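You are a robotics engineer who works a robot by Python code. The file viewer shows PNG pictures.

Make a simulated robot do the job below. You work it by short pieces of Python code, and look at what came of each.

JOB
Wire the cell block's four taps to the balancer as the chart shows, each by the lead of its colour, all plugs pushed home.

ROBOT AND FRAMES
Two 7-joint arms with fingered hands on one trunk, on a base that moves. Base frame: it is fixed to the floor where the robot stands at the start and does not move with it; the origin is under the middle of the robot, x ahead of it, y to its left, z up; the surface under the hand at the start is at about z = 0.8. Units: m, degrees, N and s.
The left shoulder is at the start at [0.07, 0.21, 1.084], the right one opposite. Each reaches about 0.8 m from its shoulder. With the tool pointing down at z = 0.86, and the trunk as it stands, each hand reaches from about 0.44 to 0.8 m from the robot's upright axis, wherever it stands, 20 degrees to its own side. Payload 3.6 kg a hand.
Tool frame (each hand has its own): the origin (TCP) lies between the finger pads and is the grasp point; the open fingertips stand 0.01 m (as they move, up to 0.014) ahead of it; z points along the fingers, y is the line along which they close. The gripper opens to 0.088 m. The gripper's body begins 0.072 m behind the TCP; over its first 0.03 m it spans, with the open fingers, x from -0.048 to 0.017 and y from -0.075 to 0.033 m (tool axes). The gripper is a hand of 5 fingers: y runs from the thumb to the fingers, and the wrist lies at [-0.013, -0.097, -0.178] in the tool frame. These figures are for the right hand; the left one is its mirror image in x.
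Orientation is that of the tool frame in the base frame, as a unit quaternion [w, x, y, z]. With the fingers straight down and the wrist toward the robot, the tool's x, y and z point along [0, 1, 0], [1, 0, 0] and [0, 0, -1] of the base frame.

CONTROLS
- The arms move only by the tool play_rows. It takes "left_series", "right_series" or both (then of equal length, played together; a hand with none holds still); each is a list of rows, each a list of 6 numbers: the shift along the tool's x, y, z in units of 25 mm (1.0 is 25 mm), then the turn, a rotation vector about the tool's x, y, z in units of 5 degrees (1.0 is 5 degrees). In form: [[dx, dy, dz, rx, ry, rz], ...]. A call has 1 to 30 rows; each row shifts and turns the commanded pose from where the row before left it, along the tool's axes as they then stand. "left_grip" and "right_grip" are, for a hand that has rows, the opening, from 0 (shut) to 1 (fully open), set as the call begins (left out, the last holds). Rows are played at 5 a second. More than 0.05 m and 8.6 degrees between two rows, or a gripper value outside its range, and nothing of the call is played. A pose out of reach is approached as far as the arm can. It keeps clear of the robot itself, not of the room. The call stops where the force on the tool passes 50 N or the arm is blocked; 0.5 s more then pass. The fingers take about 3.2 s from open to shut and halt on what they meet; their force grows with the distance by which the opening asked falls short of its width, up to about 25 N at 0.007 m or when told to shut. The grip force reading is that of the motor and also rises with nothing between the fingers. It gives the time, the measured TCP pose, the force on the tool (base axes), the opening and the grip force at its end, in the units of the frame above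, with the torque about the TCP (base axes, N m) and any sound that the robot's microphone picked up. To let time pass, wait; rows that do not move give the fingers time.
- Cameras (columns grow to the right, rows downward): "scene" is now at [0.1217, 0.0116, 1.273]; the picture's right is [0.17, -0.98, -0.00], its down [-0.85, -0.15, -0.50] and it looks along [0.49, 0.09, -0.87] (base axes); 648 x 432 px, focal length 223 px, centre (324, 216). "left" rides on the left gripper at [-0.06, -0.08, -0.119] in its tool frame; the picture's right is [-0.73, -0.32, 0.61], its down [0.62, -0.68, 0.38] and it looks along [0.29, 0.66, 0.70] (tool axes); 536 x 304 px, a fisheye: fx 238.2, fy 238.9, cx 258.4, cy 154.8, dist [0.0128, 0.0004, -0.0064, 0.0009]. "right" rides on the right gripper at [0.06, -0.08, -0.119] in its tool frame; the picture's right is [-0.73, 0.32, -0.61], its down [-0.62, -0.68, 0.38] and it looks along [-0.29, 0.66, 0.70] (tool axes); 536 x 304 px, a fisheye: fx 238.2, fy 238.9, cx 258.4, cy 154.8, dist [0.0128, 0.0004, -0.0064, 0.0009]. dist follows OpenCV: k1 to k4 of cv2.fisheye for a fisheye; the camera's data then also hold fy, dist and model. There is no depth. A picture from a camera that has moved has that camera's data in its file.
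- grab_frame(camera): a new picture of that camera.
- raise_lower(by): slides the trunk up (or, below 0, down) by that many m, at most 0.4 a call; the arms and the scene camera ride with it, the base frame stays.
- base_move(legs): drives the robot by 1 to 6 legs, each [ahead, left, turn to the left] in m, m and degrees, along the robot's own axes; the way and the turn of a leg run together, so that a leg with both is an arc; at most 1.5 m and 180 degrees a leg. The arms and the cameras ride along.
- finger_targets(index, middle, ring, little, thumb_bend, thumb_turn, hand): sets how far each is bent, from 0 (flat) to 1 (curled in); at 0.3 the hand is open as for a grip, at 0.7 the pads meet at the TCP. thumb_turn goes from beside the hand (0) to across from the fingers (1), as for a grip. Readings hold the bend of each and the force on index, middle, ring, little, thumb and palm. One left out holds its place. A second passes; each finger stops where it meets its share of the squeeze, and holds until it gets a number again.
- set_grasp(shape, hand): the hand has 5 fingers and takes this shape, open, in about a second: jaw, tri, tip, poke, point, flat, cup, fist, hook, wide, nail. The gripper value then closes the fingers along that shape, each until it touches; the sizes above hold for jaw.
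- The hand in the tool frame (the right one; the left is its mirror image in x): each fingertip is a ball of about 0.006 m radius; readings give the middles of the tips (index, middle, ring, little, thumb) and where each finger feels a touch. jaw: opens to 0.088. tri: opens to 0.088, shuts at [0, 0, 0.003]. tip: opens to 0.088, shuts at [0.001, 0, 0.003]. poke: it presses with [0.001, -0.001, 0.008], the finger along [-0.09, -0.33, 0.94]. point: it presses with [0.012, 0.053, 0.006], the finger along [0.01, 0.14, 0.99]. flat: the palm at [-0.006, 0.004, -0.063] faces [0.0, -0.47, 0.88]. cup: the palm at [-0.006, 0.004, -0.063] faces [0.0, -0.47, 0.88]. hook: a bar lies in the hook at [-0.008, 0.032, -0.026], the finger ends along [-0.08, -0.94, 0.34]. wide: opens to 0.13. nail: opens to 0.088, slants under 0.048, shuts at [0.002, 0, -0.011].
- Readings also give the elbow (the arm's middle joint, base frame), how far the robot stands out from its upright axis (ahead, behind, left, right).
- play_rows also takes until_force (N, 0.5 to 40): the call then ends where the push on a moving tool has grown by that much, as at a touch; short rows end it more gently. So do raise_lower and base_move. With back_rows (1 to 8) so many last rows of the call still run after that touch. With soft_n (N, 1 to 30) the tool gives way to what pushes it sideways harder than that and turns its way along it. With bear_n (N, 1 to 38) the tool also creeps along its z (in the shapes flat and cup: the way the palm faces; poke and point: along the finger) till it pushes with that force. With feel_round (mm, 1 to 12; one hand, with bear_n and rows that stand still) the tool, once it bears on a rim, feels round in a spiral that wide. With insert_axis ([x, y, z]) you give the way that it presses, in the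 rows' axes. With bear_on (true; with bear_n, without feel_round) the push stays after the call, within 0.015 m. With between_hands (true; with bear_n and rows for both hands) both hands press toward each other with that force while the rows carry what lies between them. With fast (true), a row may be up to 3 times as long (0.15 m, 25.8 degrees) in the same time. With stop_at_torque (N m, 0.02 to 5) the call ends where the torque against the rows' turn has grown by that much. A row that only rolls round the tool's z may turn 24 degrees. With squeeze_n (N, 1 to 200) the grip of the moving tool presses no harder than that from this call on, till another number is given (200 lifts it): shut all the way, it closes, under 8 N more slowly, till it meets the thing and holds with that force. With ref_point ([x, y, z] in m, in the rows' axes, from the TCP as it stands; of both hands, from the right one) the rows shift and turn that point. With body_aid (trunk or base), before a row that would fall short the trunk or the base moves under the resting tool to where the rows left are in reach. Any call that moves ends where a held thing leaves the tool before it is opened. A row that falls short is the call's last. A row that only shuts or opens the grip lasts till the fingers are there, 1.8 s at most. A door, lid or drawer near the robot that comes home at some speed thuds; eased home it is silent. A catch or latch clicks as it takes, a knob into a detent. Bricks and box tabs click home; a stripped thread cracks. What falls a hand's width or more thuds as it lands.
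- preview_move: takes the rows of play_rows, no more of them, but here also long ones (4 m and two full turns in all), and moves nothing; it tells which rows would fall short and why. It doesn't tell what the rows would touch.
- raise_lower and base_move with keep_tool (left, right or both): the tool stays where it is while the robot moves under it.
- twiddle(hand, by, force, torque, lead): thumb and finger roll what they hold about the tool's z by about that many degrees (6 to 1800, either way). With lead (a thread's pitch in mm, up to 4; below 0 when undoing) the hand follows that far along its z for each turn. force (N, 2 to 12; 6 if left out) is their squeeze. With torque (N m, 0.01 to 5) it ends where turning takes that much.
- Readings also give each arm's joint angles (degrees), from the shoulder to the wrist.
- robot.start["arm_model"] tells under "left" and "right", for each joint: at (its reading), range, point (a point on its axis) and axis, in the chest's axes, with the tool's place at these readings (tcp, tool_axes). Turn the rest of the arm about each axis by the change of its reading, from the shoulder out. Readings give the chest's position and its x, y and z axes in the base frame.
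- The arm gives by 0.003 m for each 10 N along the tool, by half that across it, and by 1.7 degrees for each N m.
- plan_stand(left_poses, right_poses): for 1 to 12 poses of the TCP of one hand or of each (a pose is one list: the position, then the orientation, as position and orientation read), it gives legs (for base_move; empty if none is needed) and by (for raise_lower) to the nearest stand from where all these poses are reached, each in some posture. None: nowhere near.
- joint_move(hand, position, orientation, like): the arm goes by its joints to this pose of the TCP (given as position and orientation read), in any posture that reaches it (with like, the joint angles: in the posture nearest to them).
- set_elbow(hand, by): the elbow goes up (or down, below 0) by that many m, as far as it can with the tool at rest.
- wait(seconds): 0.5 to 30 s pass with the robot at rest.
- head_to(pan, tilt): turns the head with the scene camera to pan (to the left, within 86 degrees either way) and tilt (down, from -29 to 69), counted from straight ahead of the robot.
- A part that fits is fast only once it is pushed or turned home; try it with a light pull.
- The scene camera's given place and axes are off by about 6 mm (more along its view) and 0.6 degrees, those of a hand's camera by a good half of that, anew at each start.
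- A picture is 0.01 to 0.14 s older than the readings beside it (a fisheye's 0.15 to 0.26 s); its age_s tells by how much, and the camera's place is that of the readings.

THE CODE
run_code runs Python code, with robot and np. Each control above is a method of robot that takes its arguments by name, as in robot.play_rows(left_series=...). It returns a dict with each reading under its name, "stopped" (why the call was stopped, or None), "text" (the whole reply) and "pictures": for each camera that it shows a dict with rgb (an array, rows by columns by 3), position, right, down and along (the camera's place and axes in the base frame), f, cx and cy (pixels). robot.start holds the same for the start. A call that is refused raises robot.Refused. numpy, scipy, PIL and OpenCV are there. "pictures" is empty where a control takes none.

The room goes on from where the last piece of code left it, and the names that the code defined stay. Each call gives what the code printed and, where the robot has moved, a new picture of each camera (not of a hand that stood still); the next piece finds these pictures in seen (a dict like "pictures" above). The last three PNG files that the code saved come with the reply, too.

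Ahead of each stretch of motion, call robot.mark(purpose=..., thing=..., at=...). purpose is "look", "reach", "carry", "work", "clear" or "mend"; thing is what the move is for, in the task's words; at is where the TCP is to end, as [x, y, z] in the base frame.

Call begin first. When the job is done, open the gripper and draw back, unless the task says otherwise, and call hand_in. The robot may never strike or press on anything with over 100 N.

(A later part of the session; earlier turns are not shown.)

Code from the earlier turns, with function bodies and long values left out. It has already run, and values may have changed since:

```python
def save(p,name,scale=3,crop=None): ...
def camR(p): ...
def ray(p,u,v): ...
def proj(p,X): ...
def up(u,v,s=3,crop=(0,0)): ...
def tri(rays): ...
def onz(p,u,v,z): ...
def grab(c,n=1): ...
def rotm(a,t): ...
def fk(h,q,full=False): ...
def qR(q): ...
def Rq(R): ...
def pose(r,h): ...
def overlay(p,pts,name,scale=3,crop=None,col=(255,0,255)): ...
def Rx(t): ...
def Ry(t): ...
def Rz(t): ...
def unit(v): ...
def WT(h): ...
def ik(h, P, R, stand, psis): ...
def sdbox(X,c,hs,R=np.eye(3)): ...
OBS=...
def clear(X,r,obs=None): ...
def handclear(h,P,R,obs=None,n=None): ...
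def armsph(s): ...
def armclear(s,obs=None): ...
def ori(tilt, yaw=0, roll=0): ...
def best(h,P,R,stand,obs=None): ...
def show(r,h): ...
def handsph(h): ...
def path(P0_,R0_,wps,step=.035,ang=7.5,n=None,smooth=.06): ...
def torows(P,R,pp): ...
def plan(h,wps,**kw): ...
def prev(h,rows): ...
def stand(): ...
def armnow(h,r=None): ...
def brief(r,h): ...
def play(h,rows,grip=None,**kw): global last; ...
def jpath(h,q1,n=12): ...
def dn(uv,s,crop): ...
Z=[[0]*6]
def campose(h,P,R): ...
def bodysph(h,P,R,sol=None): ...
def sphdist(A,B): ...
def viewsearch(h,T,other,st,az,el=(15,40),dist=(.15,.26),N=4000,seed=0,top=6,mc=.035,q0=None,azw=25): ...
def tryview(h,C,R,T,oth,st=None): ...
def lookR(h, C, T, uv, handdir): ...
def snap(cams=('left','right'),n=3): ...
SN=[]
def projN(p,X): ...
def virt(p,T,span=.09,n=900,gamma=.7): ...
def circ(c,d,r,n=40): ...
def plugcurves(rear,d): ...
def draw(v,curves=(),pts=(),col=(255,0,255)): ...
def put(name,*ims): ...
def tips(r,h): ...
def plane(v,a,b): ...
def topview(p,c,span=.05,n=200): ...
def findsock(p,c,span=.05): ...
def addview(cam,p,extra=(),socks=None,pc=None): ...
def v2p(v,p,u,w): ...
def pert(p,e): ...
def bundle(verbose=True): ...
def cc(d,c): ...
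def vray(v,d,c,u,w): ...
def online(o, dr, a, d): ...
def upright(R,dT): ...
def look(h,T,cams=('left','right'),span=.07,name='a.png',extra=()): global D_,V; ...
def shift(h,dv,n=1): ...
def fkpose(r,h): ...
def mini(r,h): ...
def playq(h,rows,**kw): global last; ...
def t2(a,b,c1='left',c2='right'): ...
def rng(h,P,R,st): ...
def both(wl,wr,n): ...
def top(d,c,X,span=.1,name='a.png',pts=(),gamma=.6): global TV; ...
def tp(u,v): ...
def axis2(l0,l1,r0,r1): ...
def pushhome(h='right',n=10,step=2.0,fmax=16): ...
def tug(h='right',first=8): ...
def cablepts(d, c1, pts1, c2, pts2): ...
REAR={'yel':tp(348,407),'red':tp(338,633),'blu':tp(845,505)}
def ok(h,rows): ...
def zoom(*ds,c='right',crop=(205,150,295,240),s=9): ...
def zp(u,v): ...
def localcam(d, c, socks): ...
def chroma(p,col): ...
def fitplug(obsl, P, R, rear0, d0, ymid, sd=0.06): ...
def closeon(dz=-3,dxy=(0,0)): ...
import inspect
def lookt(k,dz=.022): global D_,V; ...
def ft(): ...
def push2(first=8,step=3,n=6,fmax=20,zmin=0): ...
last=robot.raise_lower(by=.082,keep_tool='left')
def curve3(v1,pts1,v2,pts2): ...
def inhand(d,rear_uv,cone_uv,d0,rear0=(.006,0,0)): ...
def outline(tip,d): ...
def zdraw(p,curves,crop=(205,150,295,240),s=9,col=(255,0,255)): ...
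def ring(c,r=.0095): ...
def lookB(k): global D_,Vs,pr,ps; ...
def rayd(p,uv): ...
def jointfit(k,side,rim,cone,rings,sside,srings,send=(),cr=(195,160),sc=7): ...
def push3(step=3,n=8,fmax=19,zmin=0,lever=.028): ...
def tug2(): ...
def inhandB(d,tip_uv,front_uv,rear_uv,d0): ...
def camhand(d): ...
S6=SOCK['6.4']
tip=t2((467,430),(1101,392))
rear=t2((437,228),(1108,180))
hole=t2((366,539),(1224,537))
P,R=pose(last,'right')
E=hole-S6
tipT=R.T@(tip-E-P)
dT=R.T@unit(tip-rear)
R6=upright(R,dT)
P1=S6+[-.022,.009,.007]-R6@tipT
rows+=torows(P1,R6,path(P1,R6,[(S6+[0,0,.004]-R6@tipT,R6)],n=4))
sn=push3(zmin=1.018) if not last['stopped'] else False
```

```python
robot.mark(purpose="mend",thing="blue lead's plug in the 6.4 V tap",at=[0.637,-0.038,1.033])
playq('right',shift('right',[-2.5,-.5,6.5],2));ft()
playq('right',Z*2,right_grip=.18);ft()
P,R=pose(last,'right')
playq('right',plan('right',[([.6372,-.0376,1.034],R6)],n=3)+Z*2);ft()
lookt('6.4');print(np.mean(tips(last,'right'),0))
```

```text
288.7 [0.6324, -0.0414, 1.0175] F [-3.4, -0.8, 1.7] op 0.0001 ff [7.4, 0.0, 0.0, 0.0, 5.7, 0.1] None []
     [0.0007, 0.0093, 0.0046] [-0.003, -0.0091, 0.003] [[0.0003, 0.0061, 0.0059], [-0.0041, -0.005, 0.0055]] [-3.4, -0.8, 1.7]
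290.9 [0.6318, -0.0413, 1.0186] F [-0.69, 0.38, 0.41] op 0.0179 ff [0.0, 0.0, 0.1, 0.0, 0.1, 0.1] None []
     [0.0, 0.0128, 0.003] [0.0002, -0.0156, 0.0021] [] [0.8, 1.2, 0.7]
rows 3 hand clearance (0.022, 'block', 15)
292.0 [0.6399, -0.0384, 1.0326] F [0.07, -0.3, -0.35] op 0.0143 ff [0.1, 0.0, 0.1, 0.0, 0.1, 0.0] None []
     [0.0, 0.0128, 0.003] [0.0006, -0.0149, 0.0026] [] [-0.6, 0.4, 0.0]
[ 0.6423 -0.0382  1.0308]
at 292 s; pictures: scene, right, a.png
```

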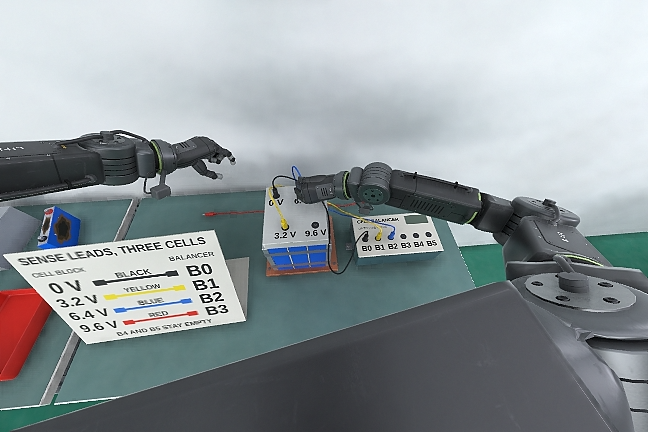

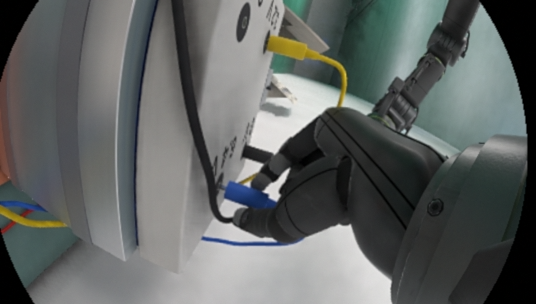

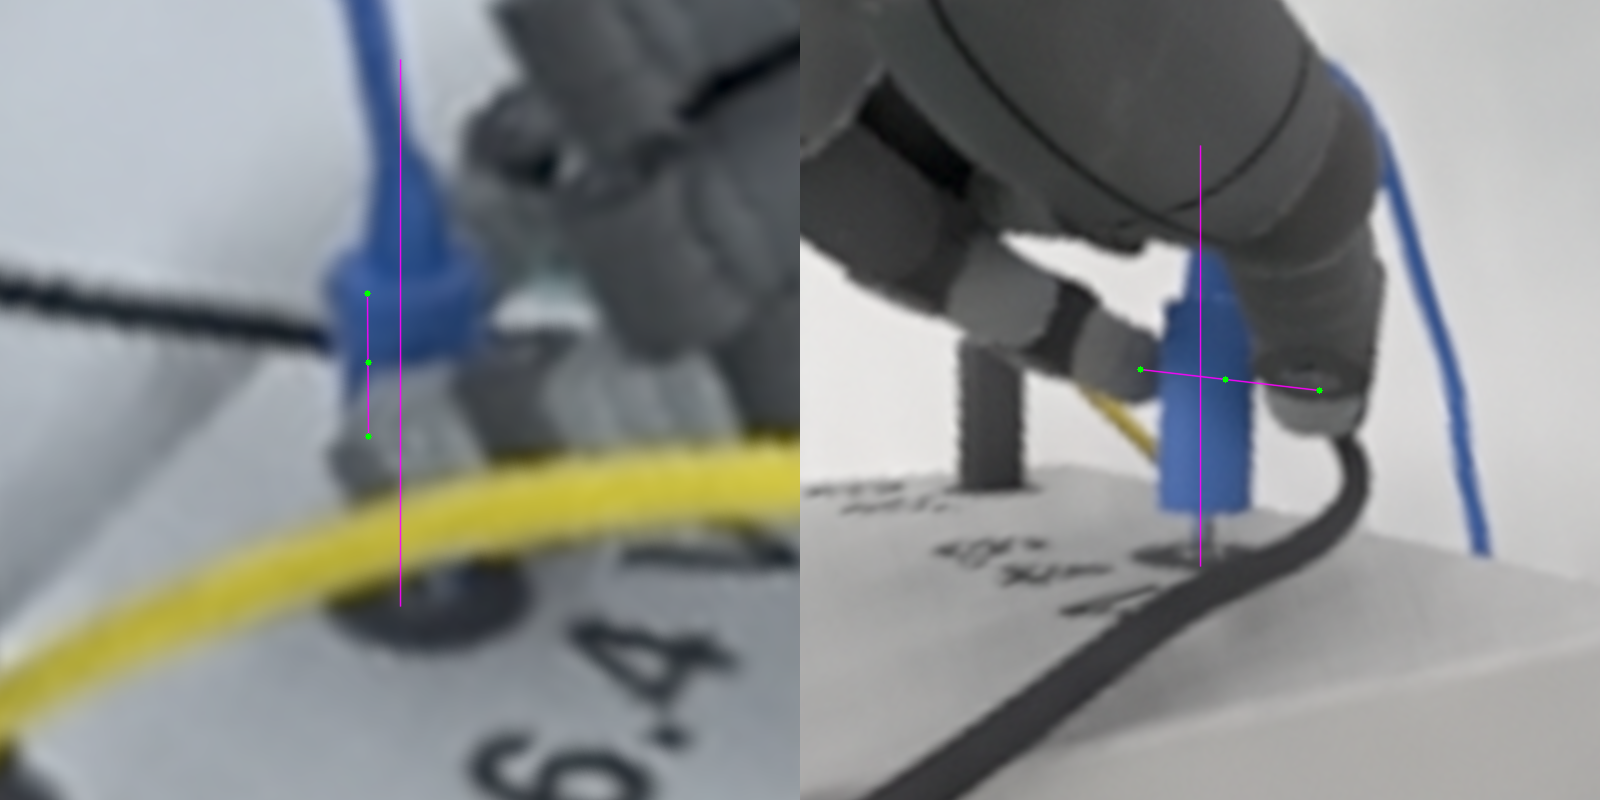

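```python
playq('right',shift('right',[-1.2,1.6,0])+Z*3,right_grip=0);ft()
```

```text
293.4 [0.6385, -0.037, 1.0323] F [0.4, -0.15, 0.37] op 0.0047 ff [24.1, 0.0, 0.1, 0.0, 23.9, 0.1] None []
     [0.0008, 0.0098, 0.0028] [-0.0008, -0.0093, 0.0021] [[0.0011, 0.0055, 0.0036], [0.0007, -0.0064, 0.0019]] [-0.1, -1.0, -0.2]
at 293 s; pictures: scene, right
```

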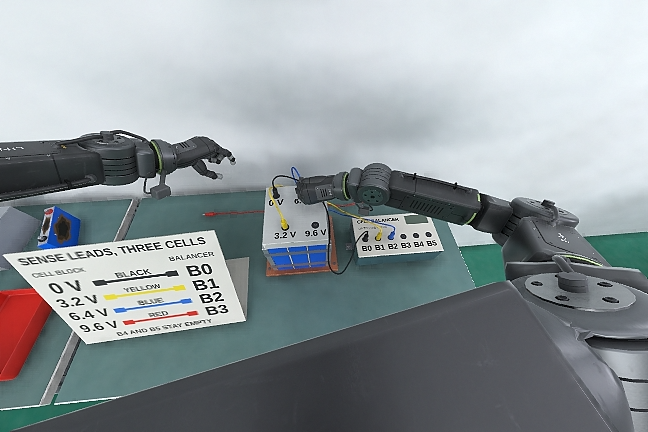

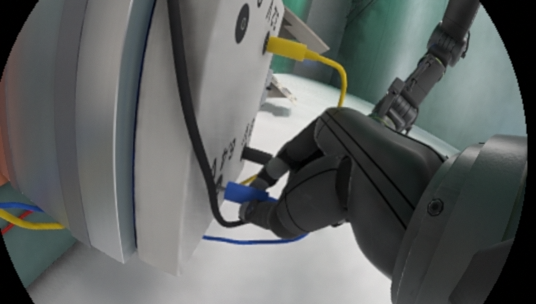

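```python
def push3(step=3,n=8,fmax=20,zmin=0,lever=.026,first=5):
    for i in range(n):
        P,R=pose(last,'right');a,b=tips(last,'right');F=np.array(last['right_contact_force']);y=unit(R[:,1]*[1,1,0])
        Fd=np.clip(last['right_finger forces'][4]*(b[2]-a[2])/lever,-3,7);dy=np.clip(.45*(F@y-Fd),-2,2)
        dz=first if i==0 else step if F[2]<15 else 1
        playq('right',shift('right',y*dy+[0,0,-dz])+Z);ft()
        if 'snap' in last['text']:return True
        if last['stopped'] or last['right_contact_force'][2]>fmax or last['right_position'][2]<zmin or last['right_finger forces'][4]<12:return False
robot.mark(purpose="work",thing="blue lead's plug into the 6.4 V tap",at=[0.637,-0.038,1.023])
sn=push3(zmin=1.018);print(sn)
if sn:tug2()
lookt('6.4')
```

```text
294.0 [0.6376, -0.0368, 1.0302] F [0.1, 0.0, 7.1] op 0.0047 ff [24.2, 0.0, 0.0, 0.0, 24.0, 0.1] None []
     [0.0008, 0.0098, 0.0028] [-0.0024, -0.0092, 0.0017] [[0.001, 0.0071, 0.0027], [-0.001, -0.006, 0.0017]] [0.1, 0.0, 7.1]
294.9 [0.636, -0.037, 1.0289] F [0.2, 1.9, 12.4] op 0.0046 ff [24.3, 0.1, 0.1, 0.1, 23.2, 0.0] None []
     [0.0008, 0.0098, 0.0028] [-0.0024, -0.0088, 0.0026] [[-0.0003, 0.0067, 0.0029], [-0.0022, -0.0062, 0.0023]] [0.2, 1.9, 12.4]
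295.6 [0.6382, -0.0374, 1.0273] F [0.9, 1.7, 14.8] op 0.0046 ff [23.7, 0.1, 0.0, 0.1, 23.9, 0.1] None []
     [0.0008, 0.0098, 0.0028] [-0.0034, -0.0083, 0.0012] [[-0.0002, 0.0071, 0.0026], [-0.0032, -0.0053, 0.0013]] [0.9, 1.7, 14.8]
296.4 [0.6388, -0.0365, 1.0238] F [1.3, 0.5, 12.5] op 0.0042 ff [23.7, 0.0, 0.0, 0.0, 23.5, 0.1] None ['heard: snap']
     [0.0013, 0.0092, 0.0035] [-0.003, -0.0079, 0.0026] [[0.0013, 0.0073, 0.0027], [-0.0021, -0.005, 0.0021]] [1.3, 0.5, 12.5]
True
297.3 [0.6406, -0.0373, 1.0262] F [1.75, 0.17, 0.21] op 0.0042 ff [21.9, 0.0, 0.0, 0.0, 24.3, 0.1] None []
     [0.0013, 0.0092, 0.0035] [0.0011, -0.0089, 0.0021] [[0.0004, 0.007, 0.0028], [0.0005, -0.0053, 0.0021]] [2.7, -0.3, -0.5]
298.0 [0.6399, -0.038, 1.0269] F [1.79, -0.36, 0.16] op 0.0042 ff [21.8, 0.0, 0.0, 0.1, 23.8, 0.0] None []
     [0.0012, 0.0091, 0.0028] [0.0012, -0.01, 0.0027] [[0.0013, 0.0061, 0.0019], [0.0027, -0.0051, 0.0016]] [2.5, -0.5, 0.0]
298.7 [0.6398, -0.039, 1.0288] F [2.45, 0.38, -2.16] op 0.0042 ff [21.9, 0.0, 0.1, 0.0, 23.5, 0.0] None []
     [0.0011, 0.0079, 0.0033] [0.0038, -0.0088, 0.0023] [[0.0012, 0.0062, 0.0018], [0.003, -0.0055, 0.0024]] [2.1, -0.2, -3.1]
at 299 s; pictures: scene, right, a.png
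```

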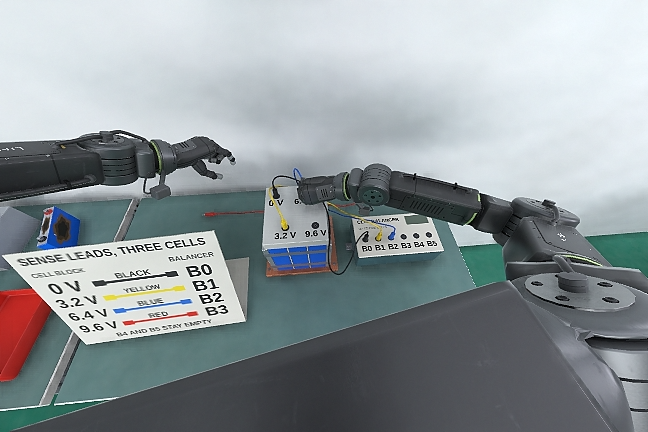

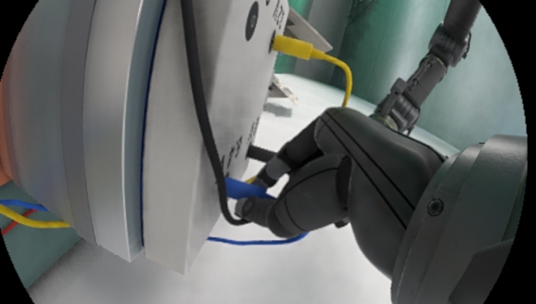

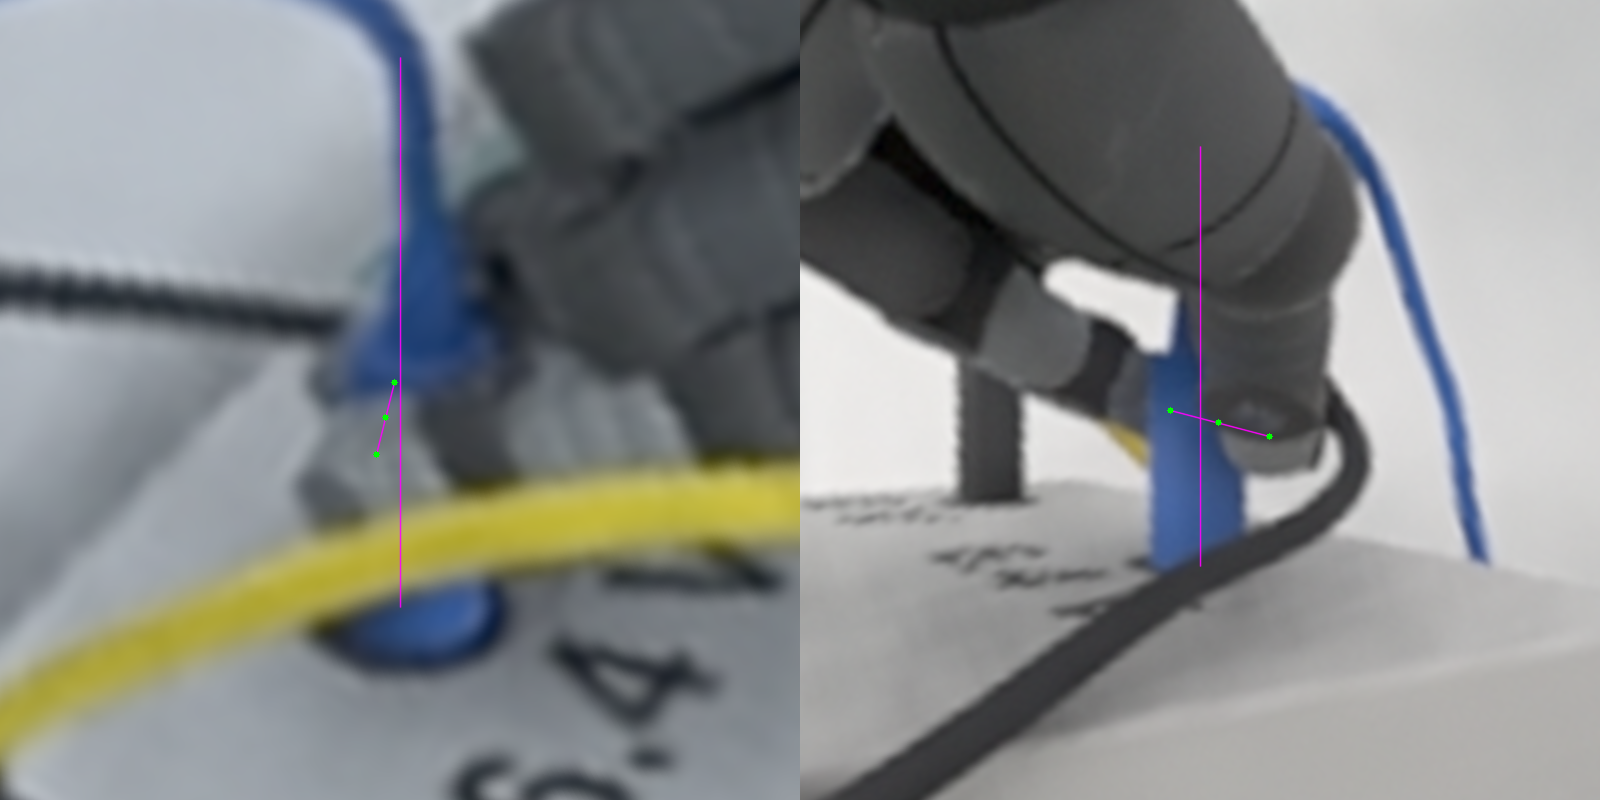

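```python
robot.mark(purpose="clear",thing="blue lead's plug in the 6.4 V tap",at=[0.618,-0.05,1.045])
playq('right',Z*2,right_grip=.22);ft()
OBS['p64']=(S6+[0,0,.03],np.array([.008,.008,.035]),np.eye(3))
P,R=pose(last,'right')
rows=shift('right',[-21,-12,16],3);P1=P+[-.021,-.012,.016]
pp=path(P1,R,[([.605,-.085,1.10],R),([.66,-.22,1.12],ori(-35,80)),([.73,-.34,1.02],ori(-32,10,-5))],ang=7.8)
print([handclear('right',*p)[0] for p in pp]);rows+=torows(P1,R,pp)
if ok('right',rows):
    playq('right',rows[:3])
    robot.mark(purpose="reach",thing="red lead's right plug",at=[0.745,-0.303,0.81])
    play('right',rows[3:]+Z*2)
    D_=snap(('left','right','scene'));V={c:virt(cc(D_,c),[.67,-.2,.88],span=.32,n=800) for c in('scene','right')}
    put('a.png',V['scene']['rgb'],V['right']['rgb']);put('b.png',virt(cc(D_,'left'),[.6,-.02,1.02],span=.22,n=800)['rgb'])
```

```text
300.7 [0.6402, -0.0369, 1.0295] F [0.49, 0.02, -1.76] op 0.0217 ff [0.0, 0.1, 0.1, 0.0, 0.0, 0.0] None []
     [0.0, 0.0162, 0.003] [0.0004, -0.0159, 0.0026] [] [-0.8, -0.6, -0.3]
[0.031, 0.053, 0.066, 0.077, 0.09, 0.107, 0.126, 0.144, 0.151, 0.152, 0.154, 0.148, 0.137, 0.127, 0.117, 0.107, 0.098, 0.094]
301.8 [0.6179, -0.0499, 1.0468] F [0.3, 0.2, 0.4] op 0.0216 ff [0.1, 0.1, 0.0, 0.1, 0.1, 0.0] None []
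t 305.9 right P [ 0.7282 -0.3425  1.0222] F [1.6, 0.3, 0.1] open 0.0216 grip 0.0 ff [0.1, 0.0, 0.1, 0.0, 0.0, 0.0] q [66.0, 64.8, -79.7, 109.7, 32.7, -81.0, 41.4] chest [0.1419, -0.0786, 1.2906] arm (0.172, 'wall', 0) stopped None
   > left_mean force: [0.06, 0.01, -0.03]
   > right_mean force: [0.0, 0.11, -0.81]
   > right joints allow a turn about the tool's z of: [0.0, -110.0]
at 306 s; pictures: scene, right, a.png, b.png
```

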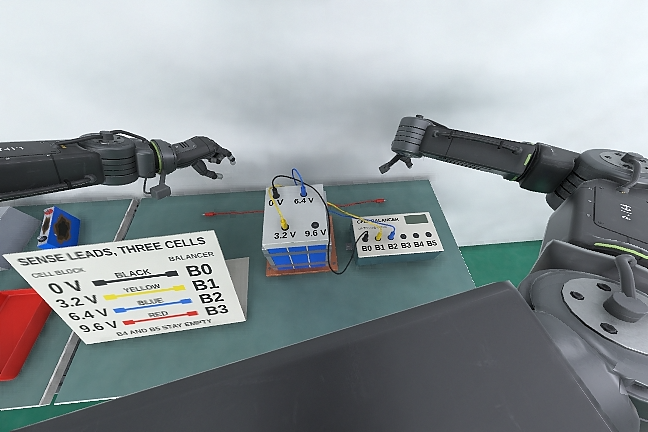

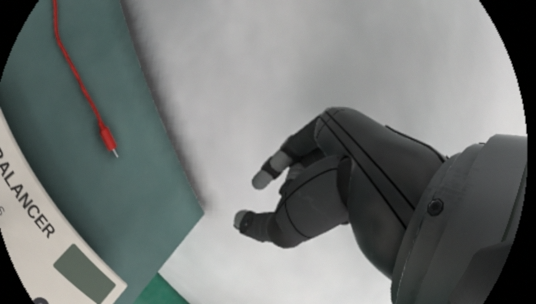

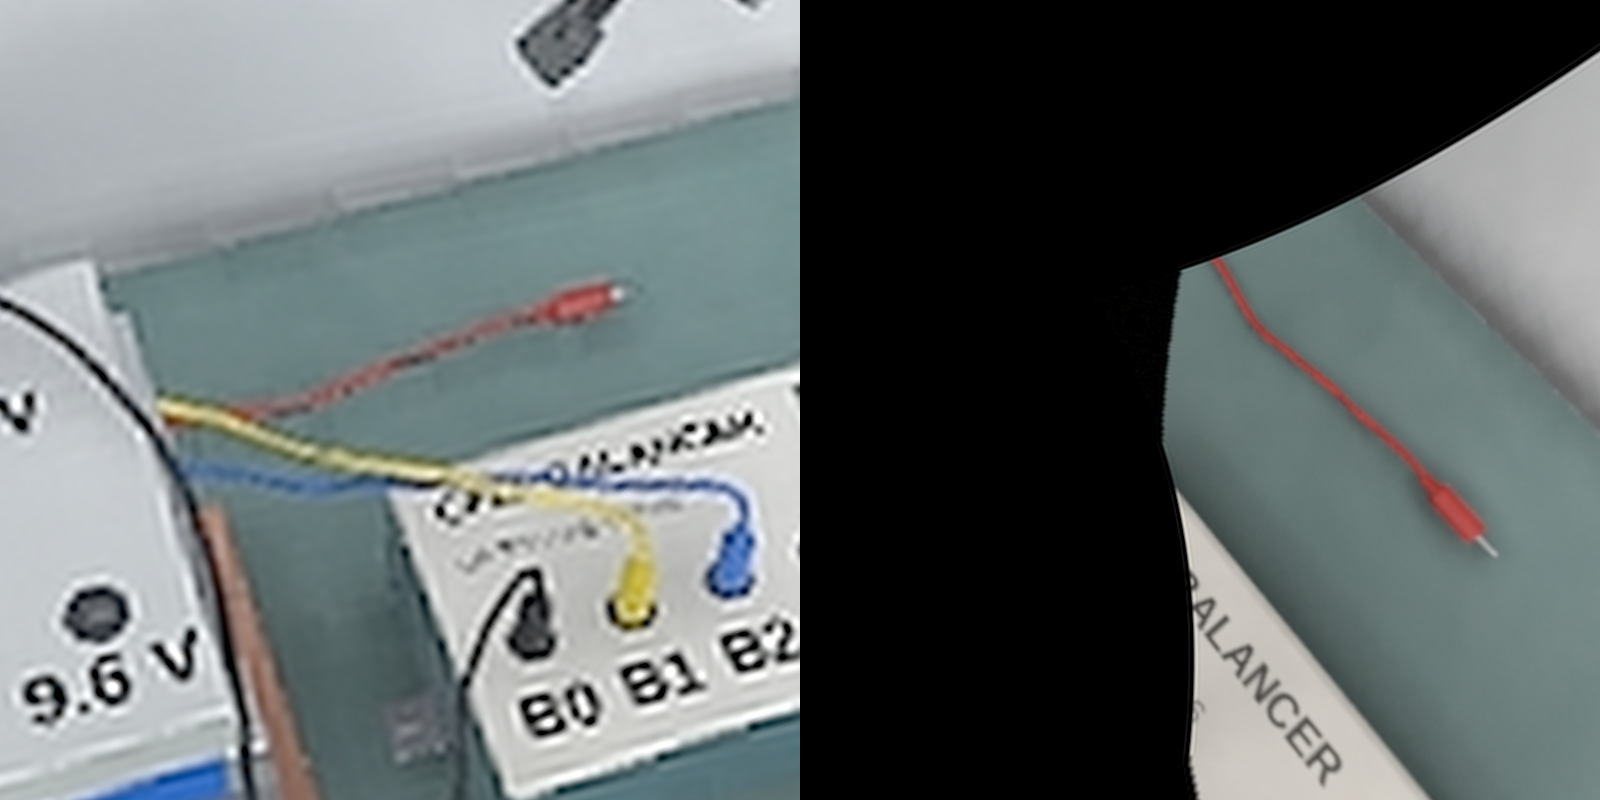

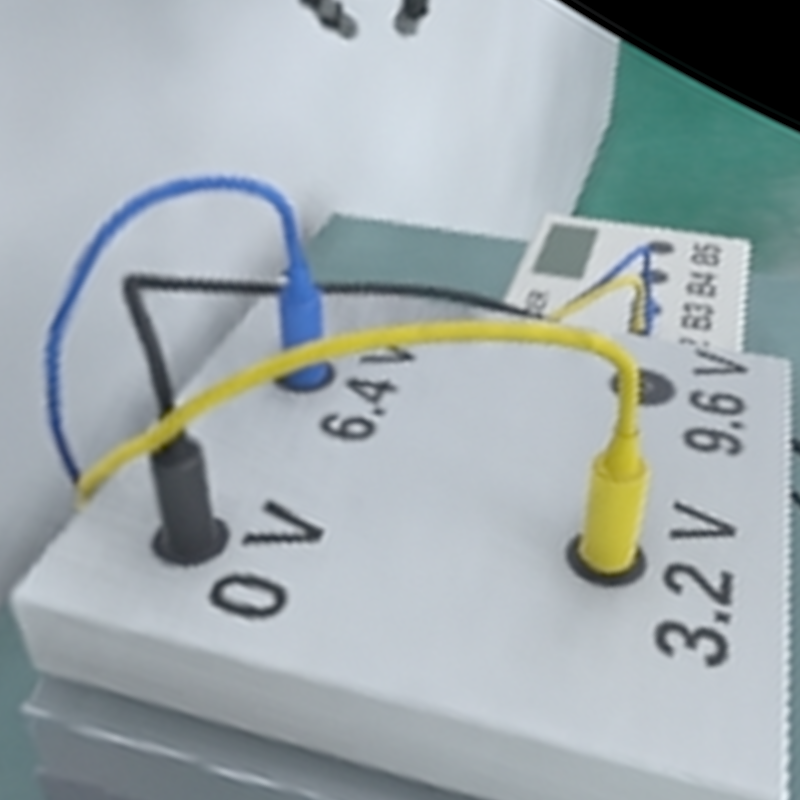

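```python
DR=D_
top(D_,'right',[.7453,-.305,.8057],span=.1,pts=[REAR['red'].tolist()+[0] if len(REAR['red'])==2 else REAR['red']],name='b.png')
dd_=[s for s in SN if abs(s['r']['time_s']-245.2)<.2][-1]
def mask_pts(p,col,th):
    im=np.asarray(p['rgb']).astype(float);r,g,b=im[...,0],im[...,1],im[...,2]
    m=(np.minimum(r,g)-b>th) if col=='yel' else (b-r>th);v,u=np.nonzero(m);return np.stack([u,v],1).astype(float)
def along(vs,uv,p2,pts,zr=(.80,.96)):
    c,r=rayd(vs,uv);zs=np.linspace(*zr,200);X=c+r*((zs-c[2])/r[2])[:,None];U=projN(p2,X);dm=np.linalg.norm(U[:,None]-pts[None],axis=2).min(1);i=np.nonzero(dm<max(dm.min()+.3,.8))[0];return X[i].mean(0),dm.min().round(1),(zs[i].max()-zs[i].min()).round(3)
p2=cc(dd_,'right')
YC=[];BC=[]
for uv in[(165,406),(230,422),(300,455),(380,472),(460,484),(540,498),(610,510)]:
    o=along(V['scene'],uv,p2,mask_pts(p2,'yel',50));print('y',o);YC.append(o[0])
for uv in[(190,468),(300,490),(400,485),(520,478),(620,483),(710,488)]:
    o=along(V['scene'],uv,cc(D_,'left'),mask_pts(D_['left'],'blu',45));print('b',o)
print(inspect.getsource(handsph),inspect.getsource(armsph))
```

```text
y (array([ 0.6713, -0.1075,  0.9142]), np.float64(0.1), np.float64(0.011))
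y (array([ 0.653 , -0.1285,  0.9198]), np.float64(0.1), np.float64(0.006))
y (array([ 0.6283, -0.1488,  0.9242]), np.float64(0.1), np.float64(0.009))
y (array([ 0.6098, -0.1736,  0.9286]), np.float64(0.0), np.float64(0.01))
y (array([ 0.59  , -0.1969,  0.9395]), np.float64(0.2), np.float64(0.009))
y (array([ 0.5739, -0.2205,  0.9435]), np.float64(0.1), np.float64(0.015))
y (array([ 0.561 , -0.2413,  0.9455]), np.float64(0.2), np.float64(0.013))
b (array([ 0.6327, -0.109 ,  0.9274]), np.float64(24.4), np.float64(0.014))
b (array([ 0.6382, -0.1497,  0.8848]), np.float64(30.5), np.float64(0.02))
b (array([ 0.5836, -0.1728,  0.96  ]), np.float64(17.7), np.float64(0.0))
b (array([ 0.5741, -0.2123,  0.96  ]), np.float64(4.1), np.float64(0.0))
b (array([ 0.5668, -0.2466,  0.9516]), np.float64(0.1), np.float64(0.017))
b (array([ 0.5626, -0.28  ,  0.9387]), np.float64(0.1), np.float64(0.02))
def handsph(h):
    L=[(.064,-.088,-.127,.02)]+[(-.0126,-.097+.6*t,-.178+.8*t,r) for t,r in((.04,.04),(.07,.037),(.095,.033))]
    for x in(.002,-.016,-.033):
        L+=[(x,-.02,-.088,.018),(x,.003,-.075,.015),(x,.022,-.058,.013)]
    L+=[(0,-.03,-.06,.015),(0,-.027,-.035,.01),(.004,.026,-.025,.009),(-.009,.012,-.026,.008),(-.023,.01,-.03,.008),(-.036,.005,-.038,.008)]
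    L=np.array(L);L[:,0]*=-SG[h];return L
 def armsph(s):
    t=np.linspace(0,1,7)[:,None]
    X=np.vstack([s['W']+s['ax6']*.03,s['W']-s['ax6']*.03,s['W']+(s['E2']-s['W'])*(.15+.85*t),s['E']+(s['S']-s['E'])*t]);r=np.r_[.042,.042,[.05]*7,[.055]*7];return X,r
at 306 s; pictures: b.png
```

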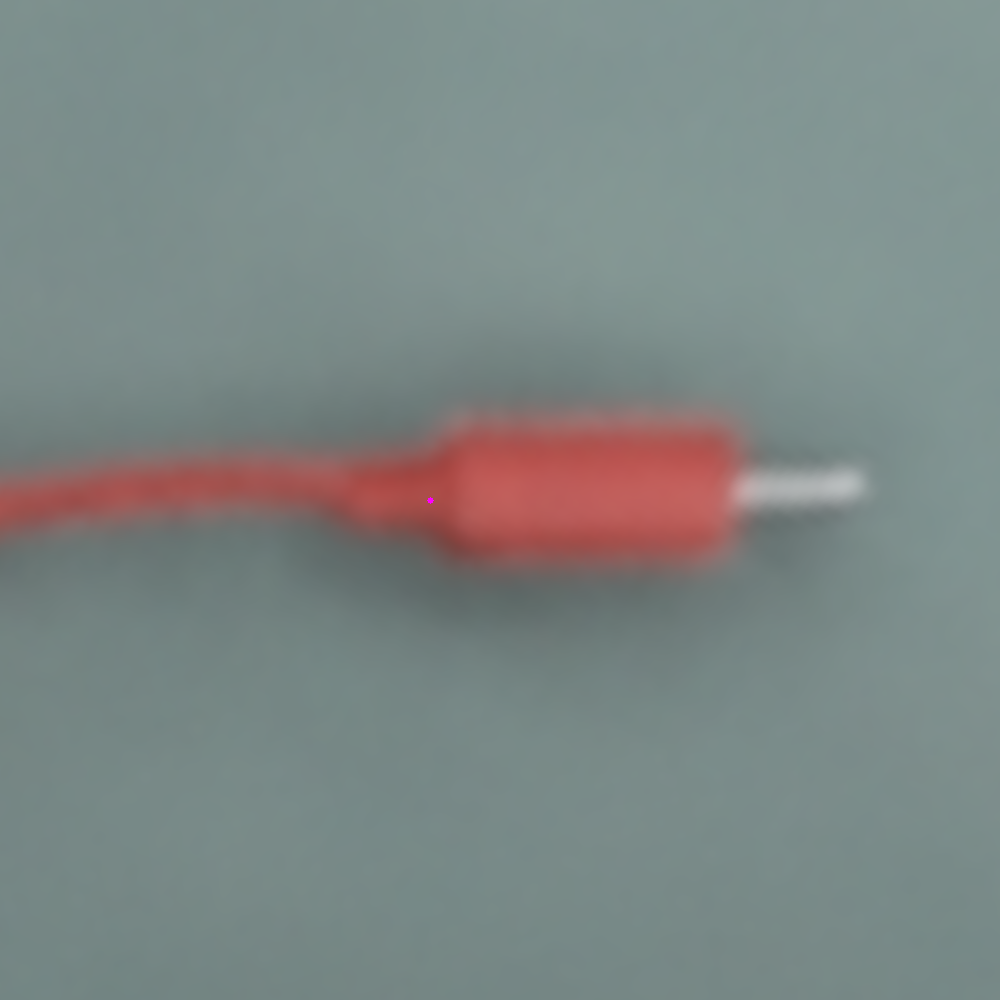

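```python
G=tp(520,490);print(G);st=stand()
YC=np.array(YC);YD=np.concatenate([np.linspace(a,b,6) for a,b in zip(YC[:-1],YC[1:])])
BD=np.concatenate([np.linspace([.678,-.11,.86],[.635,-.19,.89],10),np.linspace([.635,-.19,.89],[.565,-.28,.94],10)])
def cordclear(X,r,C): return round(float((np.linalg.norm(X[:,None]-C[None],axis=2)-r[:,None]).min()),3)
obs={k:v for k,v in OBS.items() if k!='table'}
for tl in(-33,-37):
  for yw in(1,-3,-6):
    for rl in(-2,-6):
        R_=ori(tl,yw,rl);P_=G-R_@np.array([0,0,.0035])+[0,0,.001];L=handsph('right');X=P_+L[:,:3]@R_.T
        so=[s for s in ik('right',P_,R_,st,(-30,-10,10)) if s['q'][5]<0]
        print(tl,yw,rl,handclear('right',P_,R_,obs),cordclear(X,L[:,3],YD),cordclear(X,L[:,3],BD),[(s['psi'],int(s['mg']),armclear(s)[:2],cordclear(*armsph(s),YD)) for s in so])
```

```text
[ 0.7462 -0.307   0.8057]
-33 1 -2 (0.002, 'bal', 0) 0.041 -0.002 [(-30, 11, (0.008, 'p2'), 0.003), (-10, 11, (0.023, 'cab0'), 0.004), (10, 14, (0.021, 'cab0'), 0.006)]
-33 1 -6 (0.01, 'bal', 0) 0.04 0.004 [(-30, 10, (0.017, 'p2'), 0.014), (-10, 11, (0.034, 'cab0'), 0.014), (10, 15, (0.032, 'cab0'), 0.016)]
-33 -3 -2 (0.01, 'bal', 0) 0.041 0.004 [(-30, 8, (0.011, 'p2'), 0.005), (-10, 9, (0.025, 'cab0'), 0.005), (10, 12, (0.027, 'cab0'), 0.007)]
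-33 -3 -6 (0.017, 'bal', 0) 0.04 0.01 [(-30, 7, (0.02, 'p2'), 0.016), (-10, 9, (0.036, 'cab0'), 0.016), (10, 13, (0.039, 'cab0'), 0.017)]
-33 -6 -2 (0.017, 'bal', 0) 0.041 0.008 [(-30, 6, (0.014, 'p2'), 0.007), (-10, 7, (0.027, 'cab0'), 0.007), (10, 11, (0.032, 'cab0'), 0.008)]
-33 -6 -6 (0.024, 'bal', 0) 0.041 0.014 [(-30, 6, (0.022, 'p2'), 0.018), (-10, 8, (0.038, 'cab0'), 0.018), (10, 12, (0.043, 'cab0'), 0.019)]
-37 1 -2 (-0.002, 'bal', 0) 0.044 -0.003 [(-30, 8, (0.002, 'cab0'), -0.004), (-10, 9, (0.016, 'cab0'), -0.003), (10, 11, (0.021, 'cab0'), -0.001)]
-37 1 -6 (0.005, 'bal', 0) 0.042 0.0 [(-30, 8, (0.013, 'p1'), 0.006), (-10, 9, (0.026, 'cab0'), 0.006), (10, 12, (0.031, 'cab0'), 0.007)]
-37 -3 -2 (0.008, 'bal', 0) 0.044 0.001 [(-30, 6, (0.006, 'cab0'), -0.002), (-10, 6, (0.019, 'cab0'), -0.002), (10, 9, (0.028, 'cab0'), -0.0)]
-37 -3 -6 (0.014, 'bal', 0) 0.042 0.005 [(-30, 5, (0.014, 'cab0'), 0.008), (-10, 7, (0.03, 'cab0'), 0.008), (10, 10, (0.037, 'bal'), 0.01)]
-37 -6 -2 (0.016, 'bal', 0) 0.044 0.005 [(-30, 4, (0.006, 'cab0'), -0.0), (-10, 5, (0.022, 'cab0'), 0.0), (10, 8, (0.031, 'bal'), 0.002)]
-37 -6 -6 (0.022, 'bal', 0) 0.042 0.01 [(-30, 4, (0.015, 'cab0'), 0.01), (-10, 5, (0.033, 'cab0'), 0.011), (10, 9, (0.038, 'bal'), 0.012)]
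at 306 s; pictures: none, as the robot has not moved
```

```python
Rp=ori(-34,-3,-5);Pp=G-Rp@np.array([0,0,.0035])
wps=[(Pp+[.003,-.015,.12],ori(-27,2,-5)),(Pp+[0,0,.035],ori(-33,-3,-5))]
rows=plan('right',wps,step=.03)
P,R=pose(last,'right');full=rows+torows(*wps[-1],path(*wps[-1],[(Pp,Rp)],n=3))
if ok('right',full):
    play('right',rows+Z*2,grip=.24);print(last['right_elbow'])
    D_=snap(('right','scene'));top(D_,'right',G,span=.1,pts=tips(last,'right')+[G]);put('b.png',virt(cc(D_,'scene'),[.67,-.2,.9],span=.3,n=800)['rgb'])
    print((camhand(D_)[0]-pose(last,'right')[0])*1e3)
```

```text
rows 8 hand clearance (0.04, 'bal', 0)
t 308.1 right P [ 0.7469 -0.3053  0.8429] F [0.3, -0.1, -0.2] open 0.023 grip 0.0 ff [0.1, 0.0, 0.1, 0.1, 0.1, 0.1] q [53.2, 40.8, -85.5, 76.9, 20.2, -74.8, 59.1] chest [0.1424, -0.0791, 1.2902] arm (0.044, 'cab0', 1) stopped None
   > left_mean force: [-0.18, -0.63, -0.37]
   > right_mean force: [0.66, 0.11, -0.28]
   > right joints allow a turn about the tool's z of: [10.0, -100.0]
[0.4862, -0.4064, 1.1437]
[-0.8253 -0.7698 -0.902 ]
at 308 s; pictures: scene, right, a.png, b.png
```

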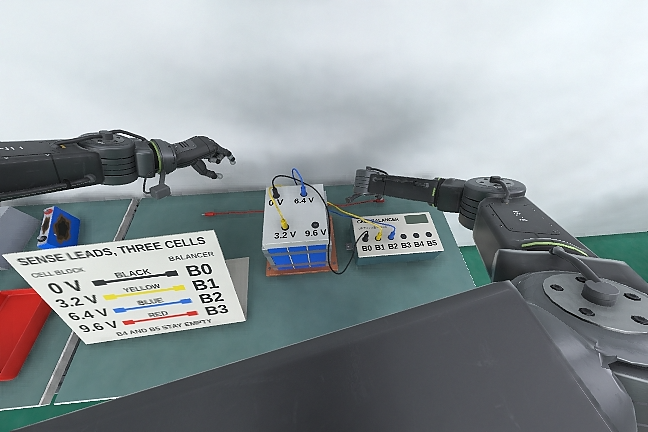

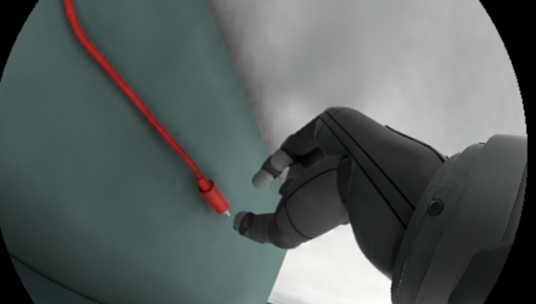

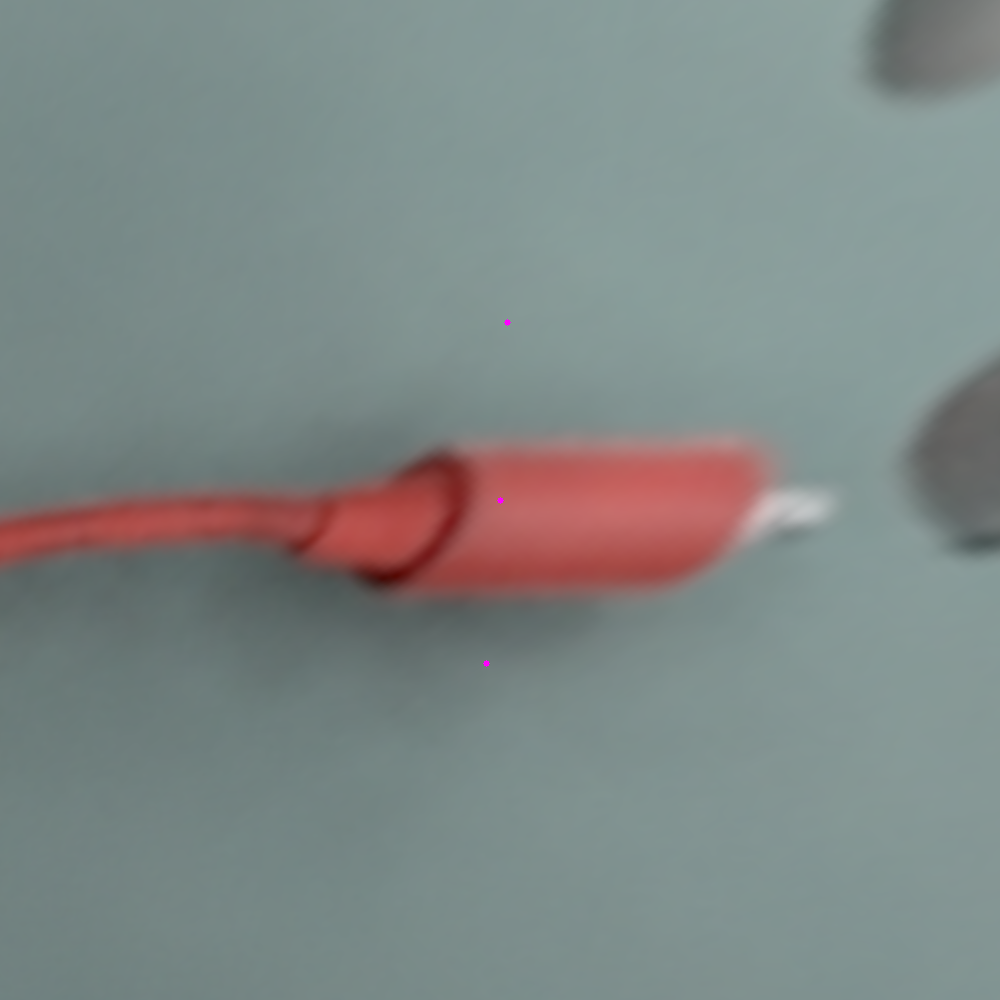

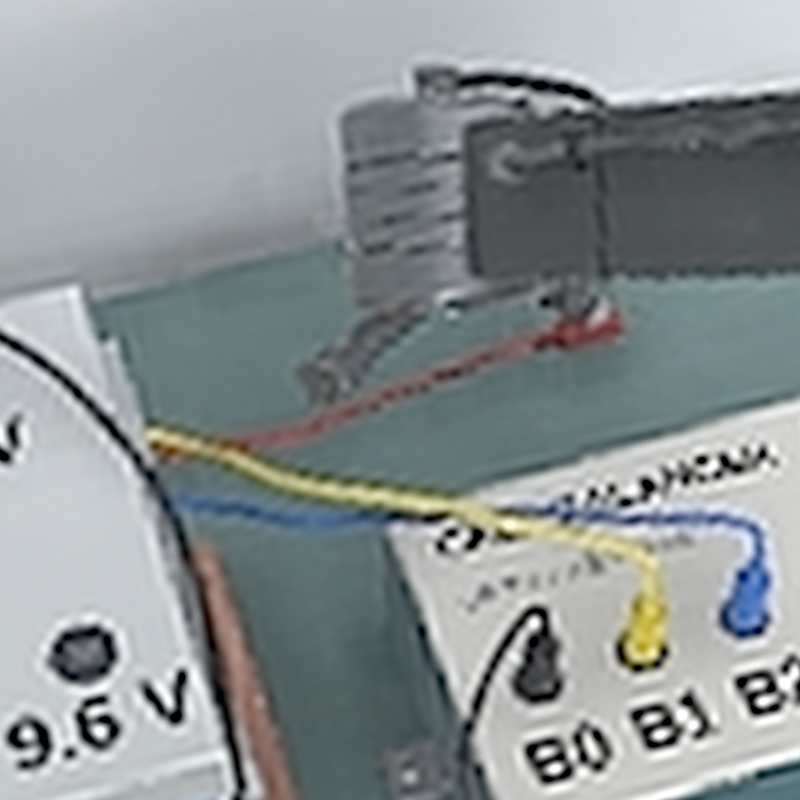

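```python
P,R=pose(last,'right');mid=np.mean(tips(last,'right'),0);mt=R.T@(mid-P)
Gc=np.array([mid[0]-.0016,mid[1]+.0025,.8057+.009])
playq('right',plan('right',[(Gc-Rp@mt,Rp)],n=3)+shift('right',[0,0,-11],4)+Z,until_force=2.5);ft();print(tips(last,'right'),last['right_moment'])
D_=snap(('right','scene'));top(D_,'right',G,span=.1,pts=[t+camhand(D_)[0]-pose(last,'right')[0] for t in tips(last,'right')]);put('b.png',virt(cc(D_,'scene'),[.67,-.2,.9],span=.3,n=800)['rgb'])
```

```text
rows 3 hand clearance (0.018, 'bal', 0)
310.4 [0.7464, -0.3021, 0.8112] F [-0.2, -0.2, 1.3] op 0.0234 ff [0.8, 0.1, 0.0, 0.1, 0.0, 0.1] stopped in row 7 (right hand): the force on the tool changed by as much as was asked; the commanded pose now lies on the row's line, as far along as the tool got []
     [0.0009, 0.0165, 0.0023] [-0.0003, -0.0169, 0.0018] [[0.003, 0.0174, 0.0096]] [-0.2, -0.2, 1.3]
[array([ 0.7626, -0.3035,  0.8075]), array([ 0.7294, -0.3025,  0.8113])] [0.02, 0.0, 0.03]
at 310 s; pictures: scene, right, a.png, b.png
```

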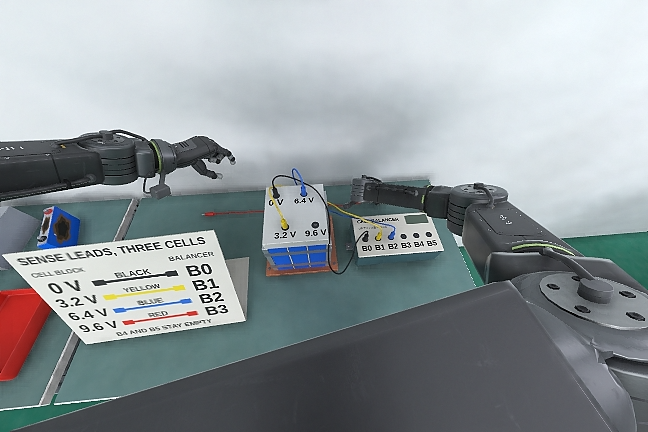

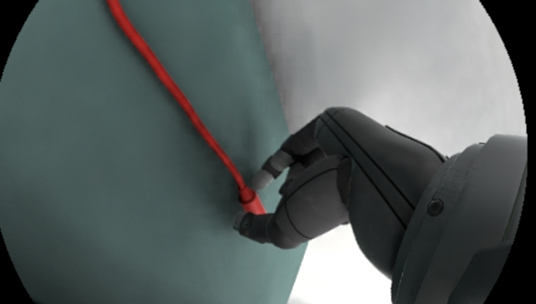

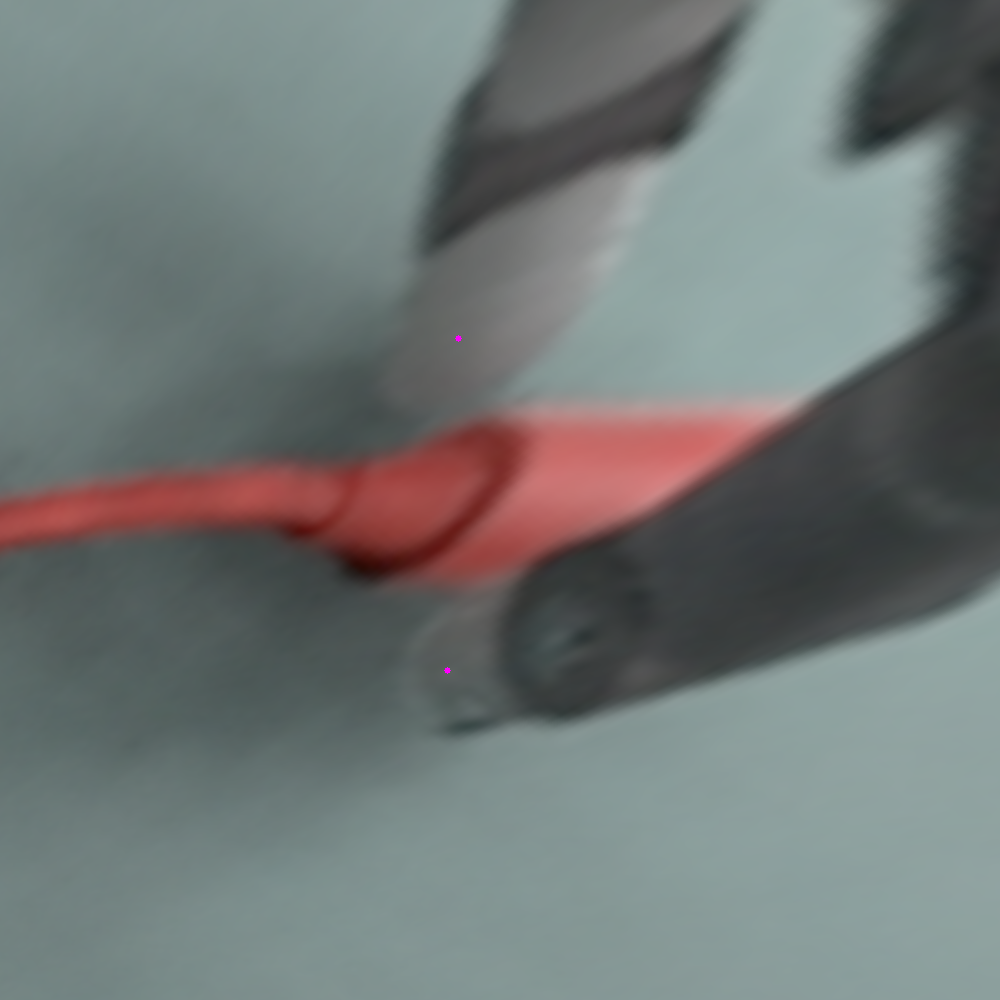

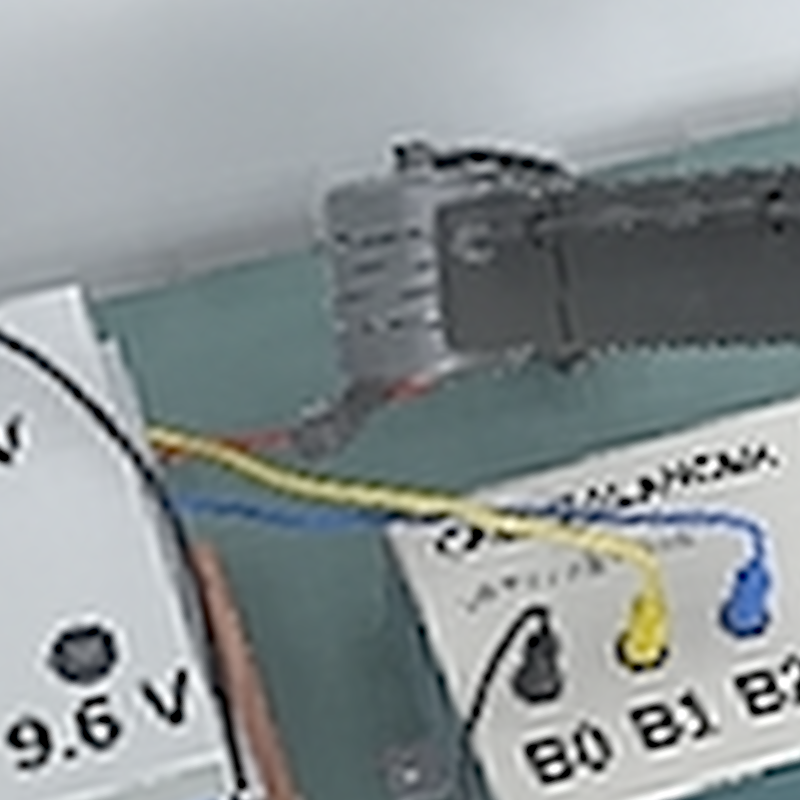

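```python
P,R=pose(last,'right');Rp2=ori(-34,-2.5,-.5);Pt=P+[.0006,-.0042,-.0008];print(handclear('right',Pt,Rp2,obs))
playq('right',plan('right',[(Pt,Rp2)],n=3)+Z*2,until_force=5);ft();print(tips(last,'right'),last['right_moment'])
D_=snap(('right',));top(D_,'right',G,span=.1,pts=[t+camhand(D_)[0]-pose(last,'right')[0] for t in tips(last,'right')])
```

```text
(0.006, 'bal', 0)
rows 3 hand clearance (0.006, 'bal', 0)
311.6 [0.7468, -0.306, 0.8102] F [0.07, -0.11, 0.25] op 0.0233 ff [0.1, 0.0, 0.1, 0.0, 0.0, 0.1] None []
     [0.0009, 0.0165, 0.0023] [-0.0003, -0.0169, 0.0018] [] [-0.5, 0.8, 0.8]
[array([ 0.7632, -0.3072,  0.8076]), array([ 0.7299, -0.3066,  0.809 ])] [-0.02, -0.01, 0.0]
at 312 s; pictures: scene, right, a.png
```

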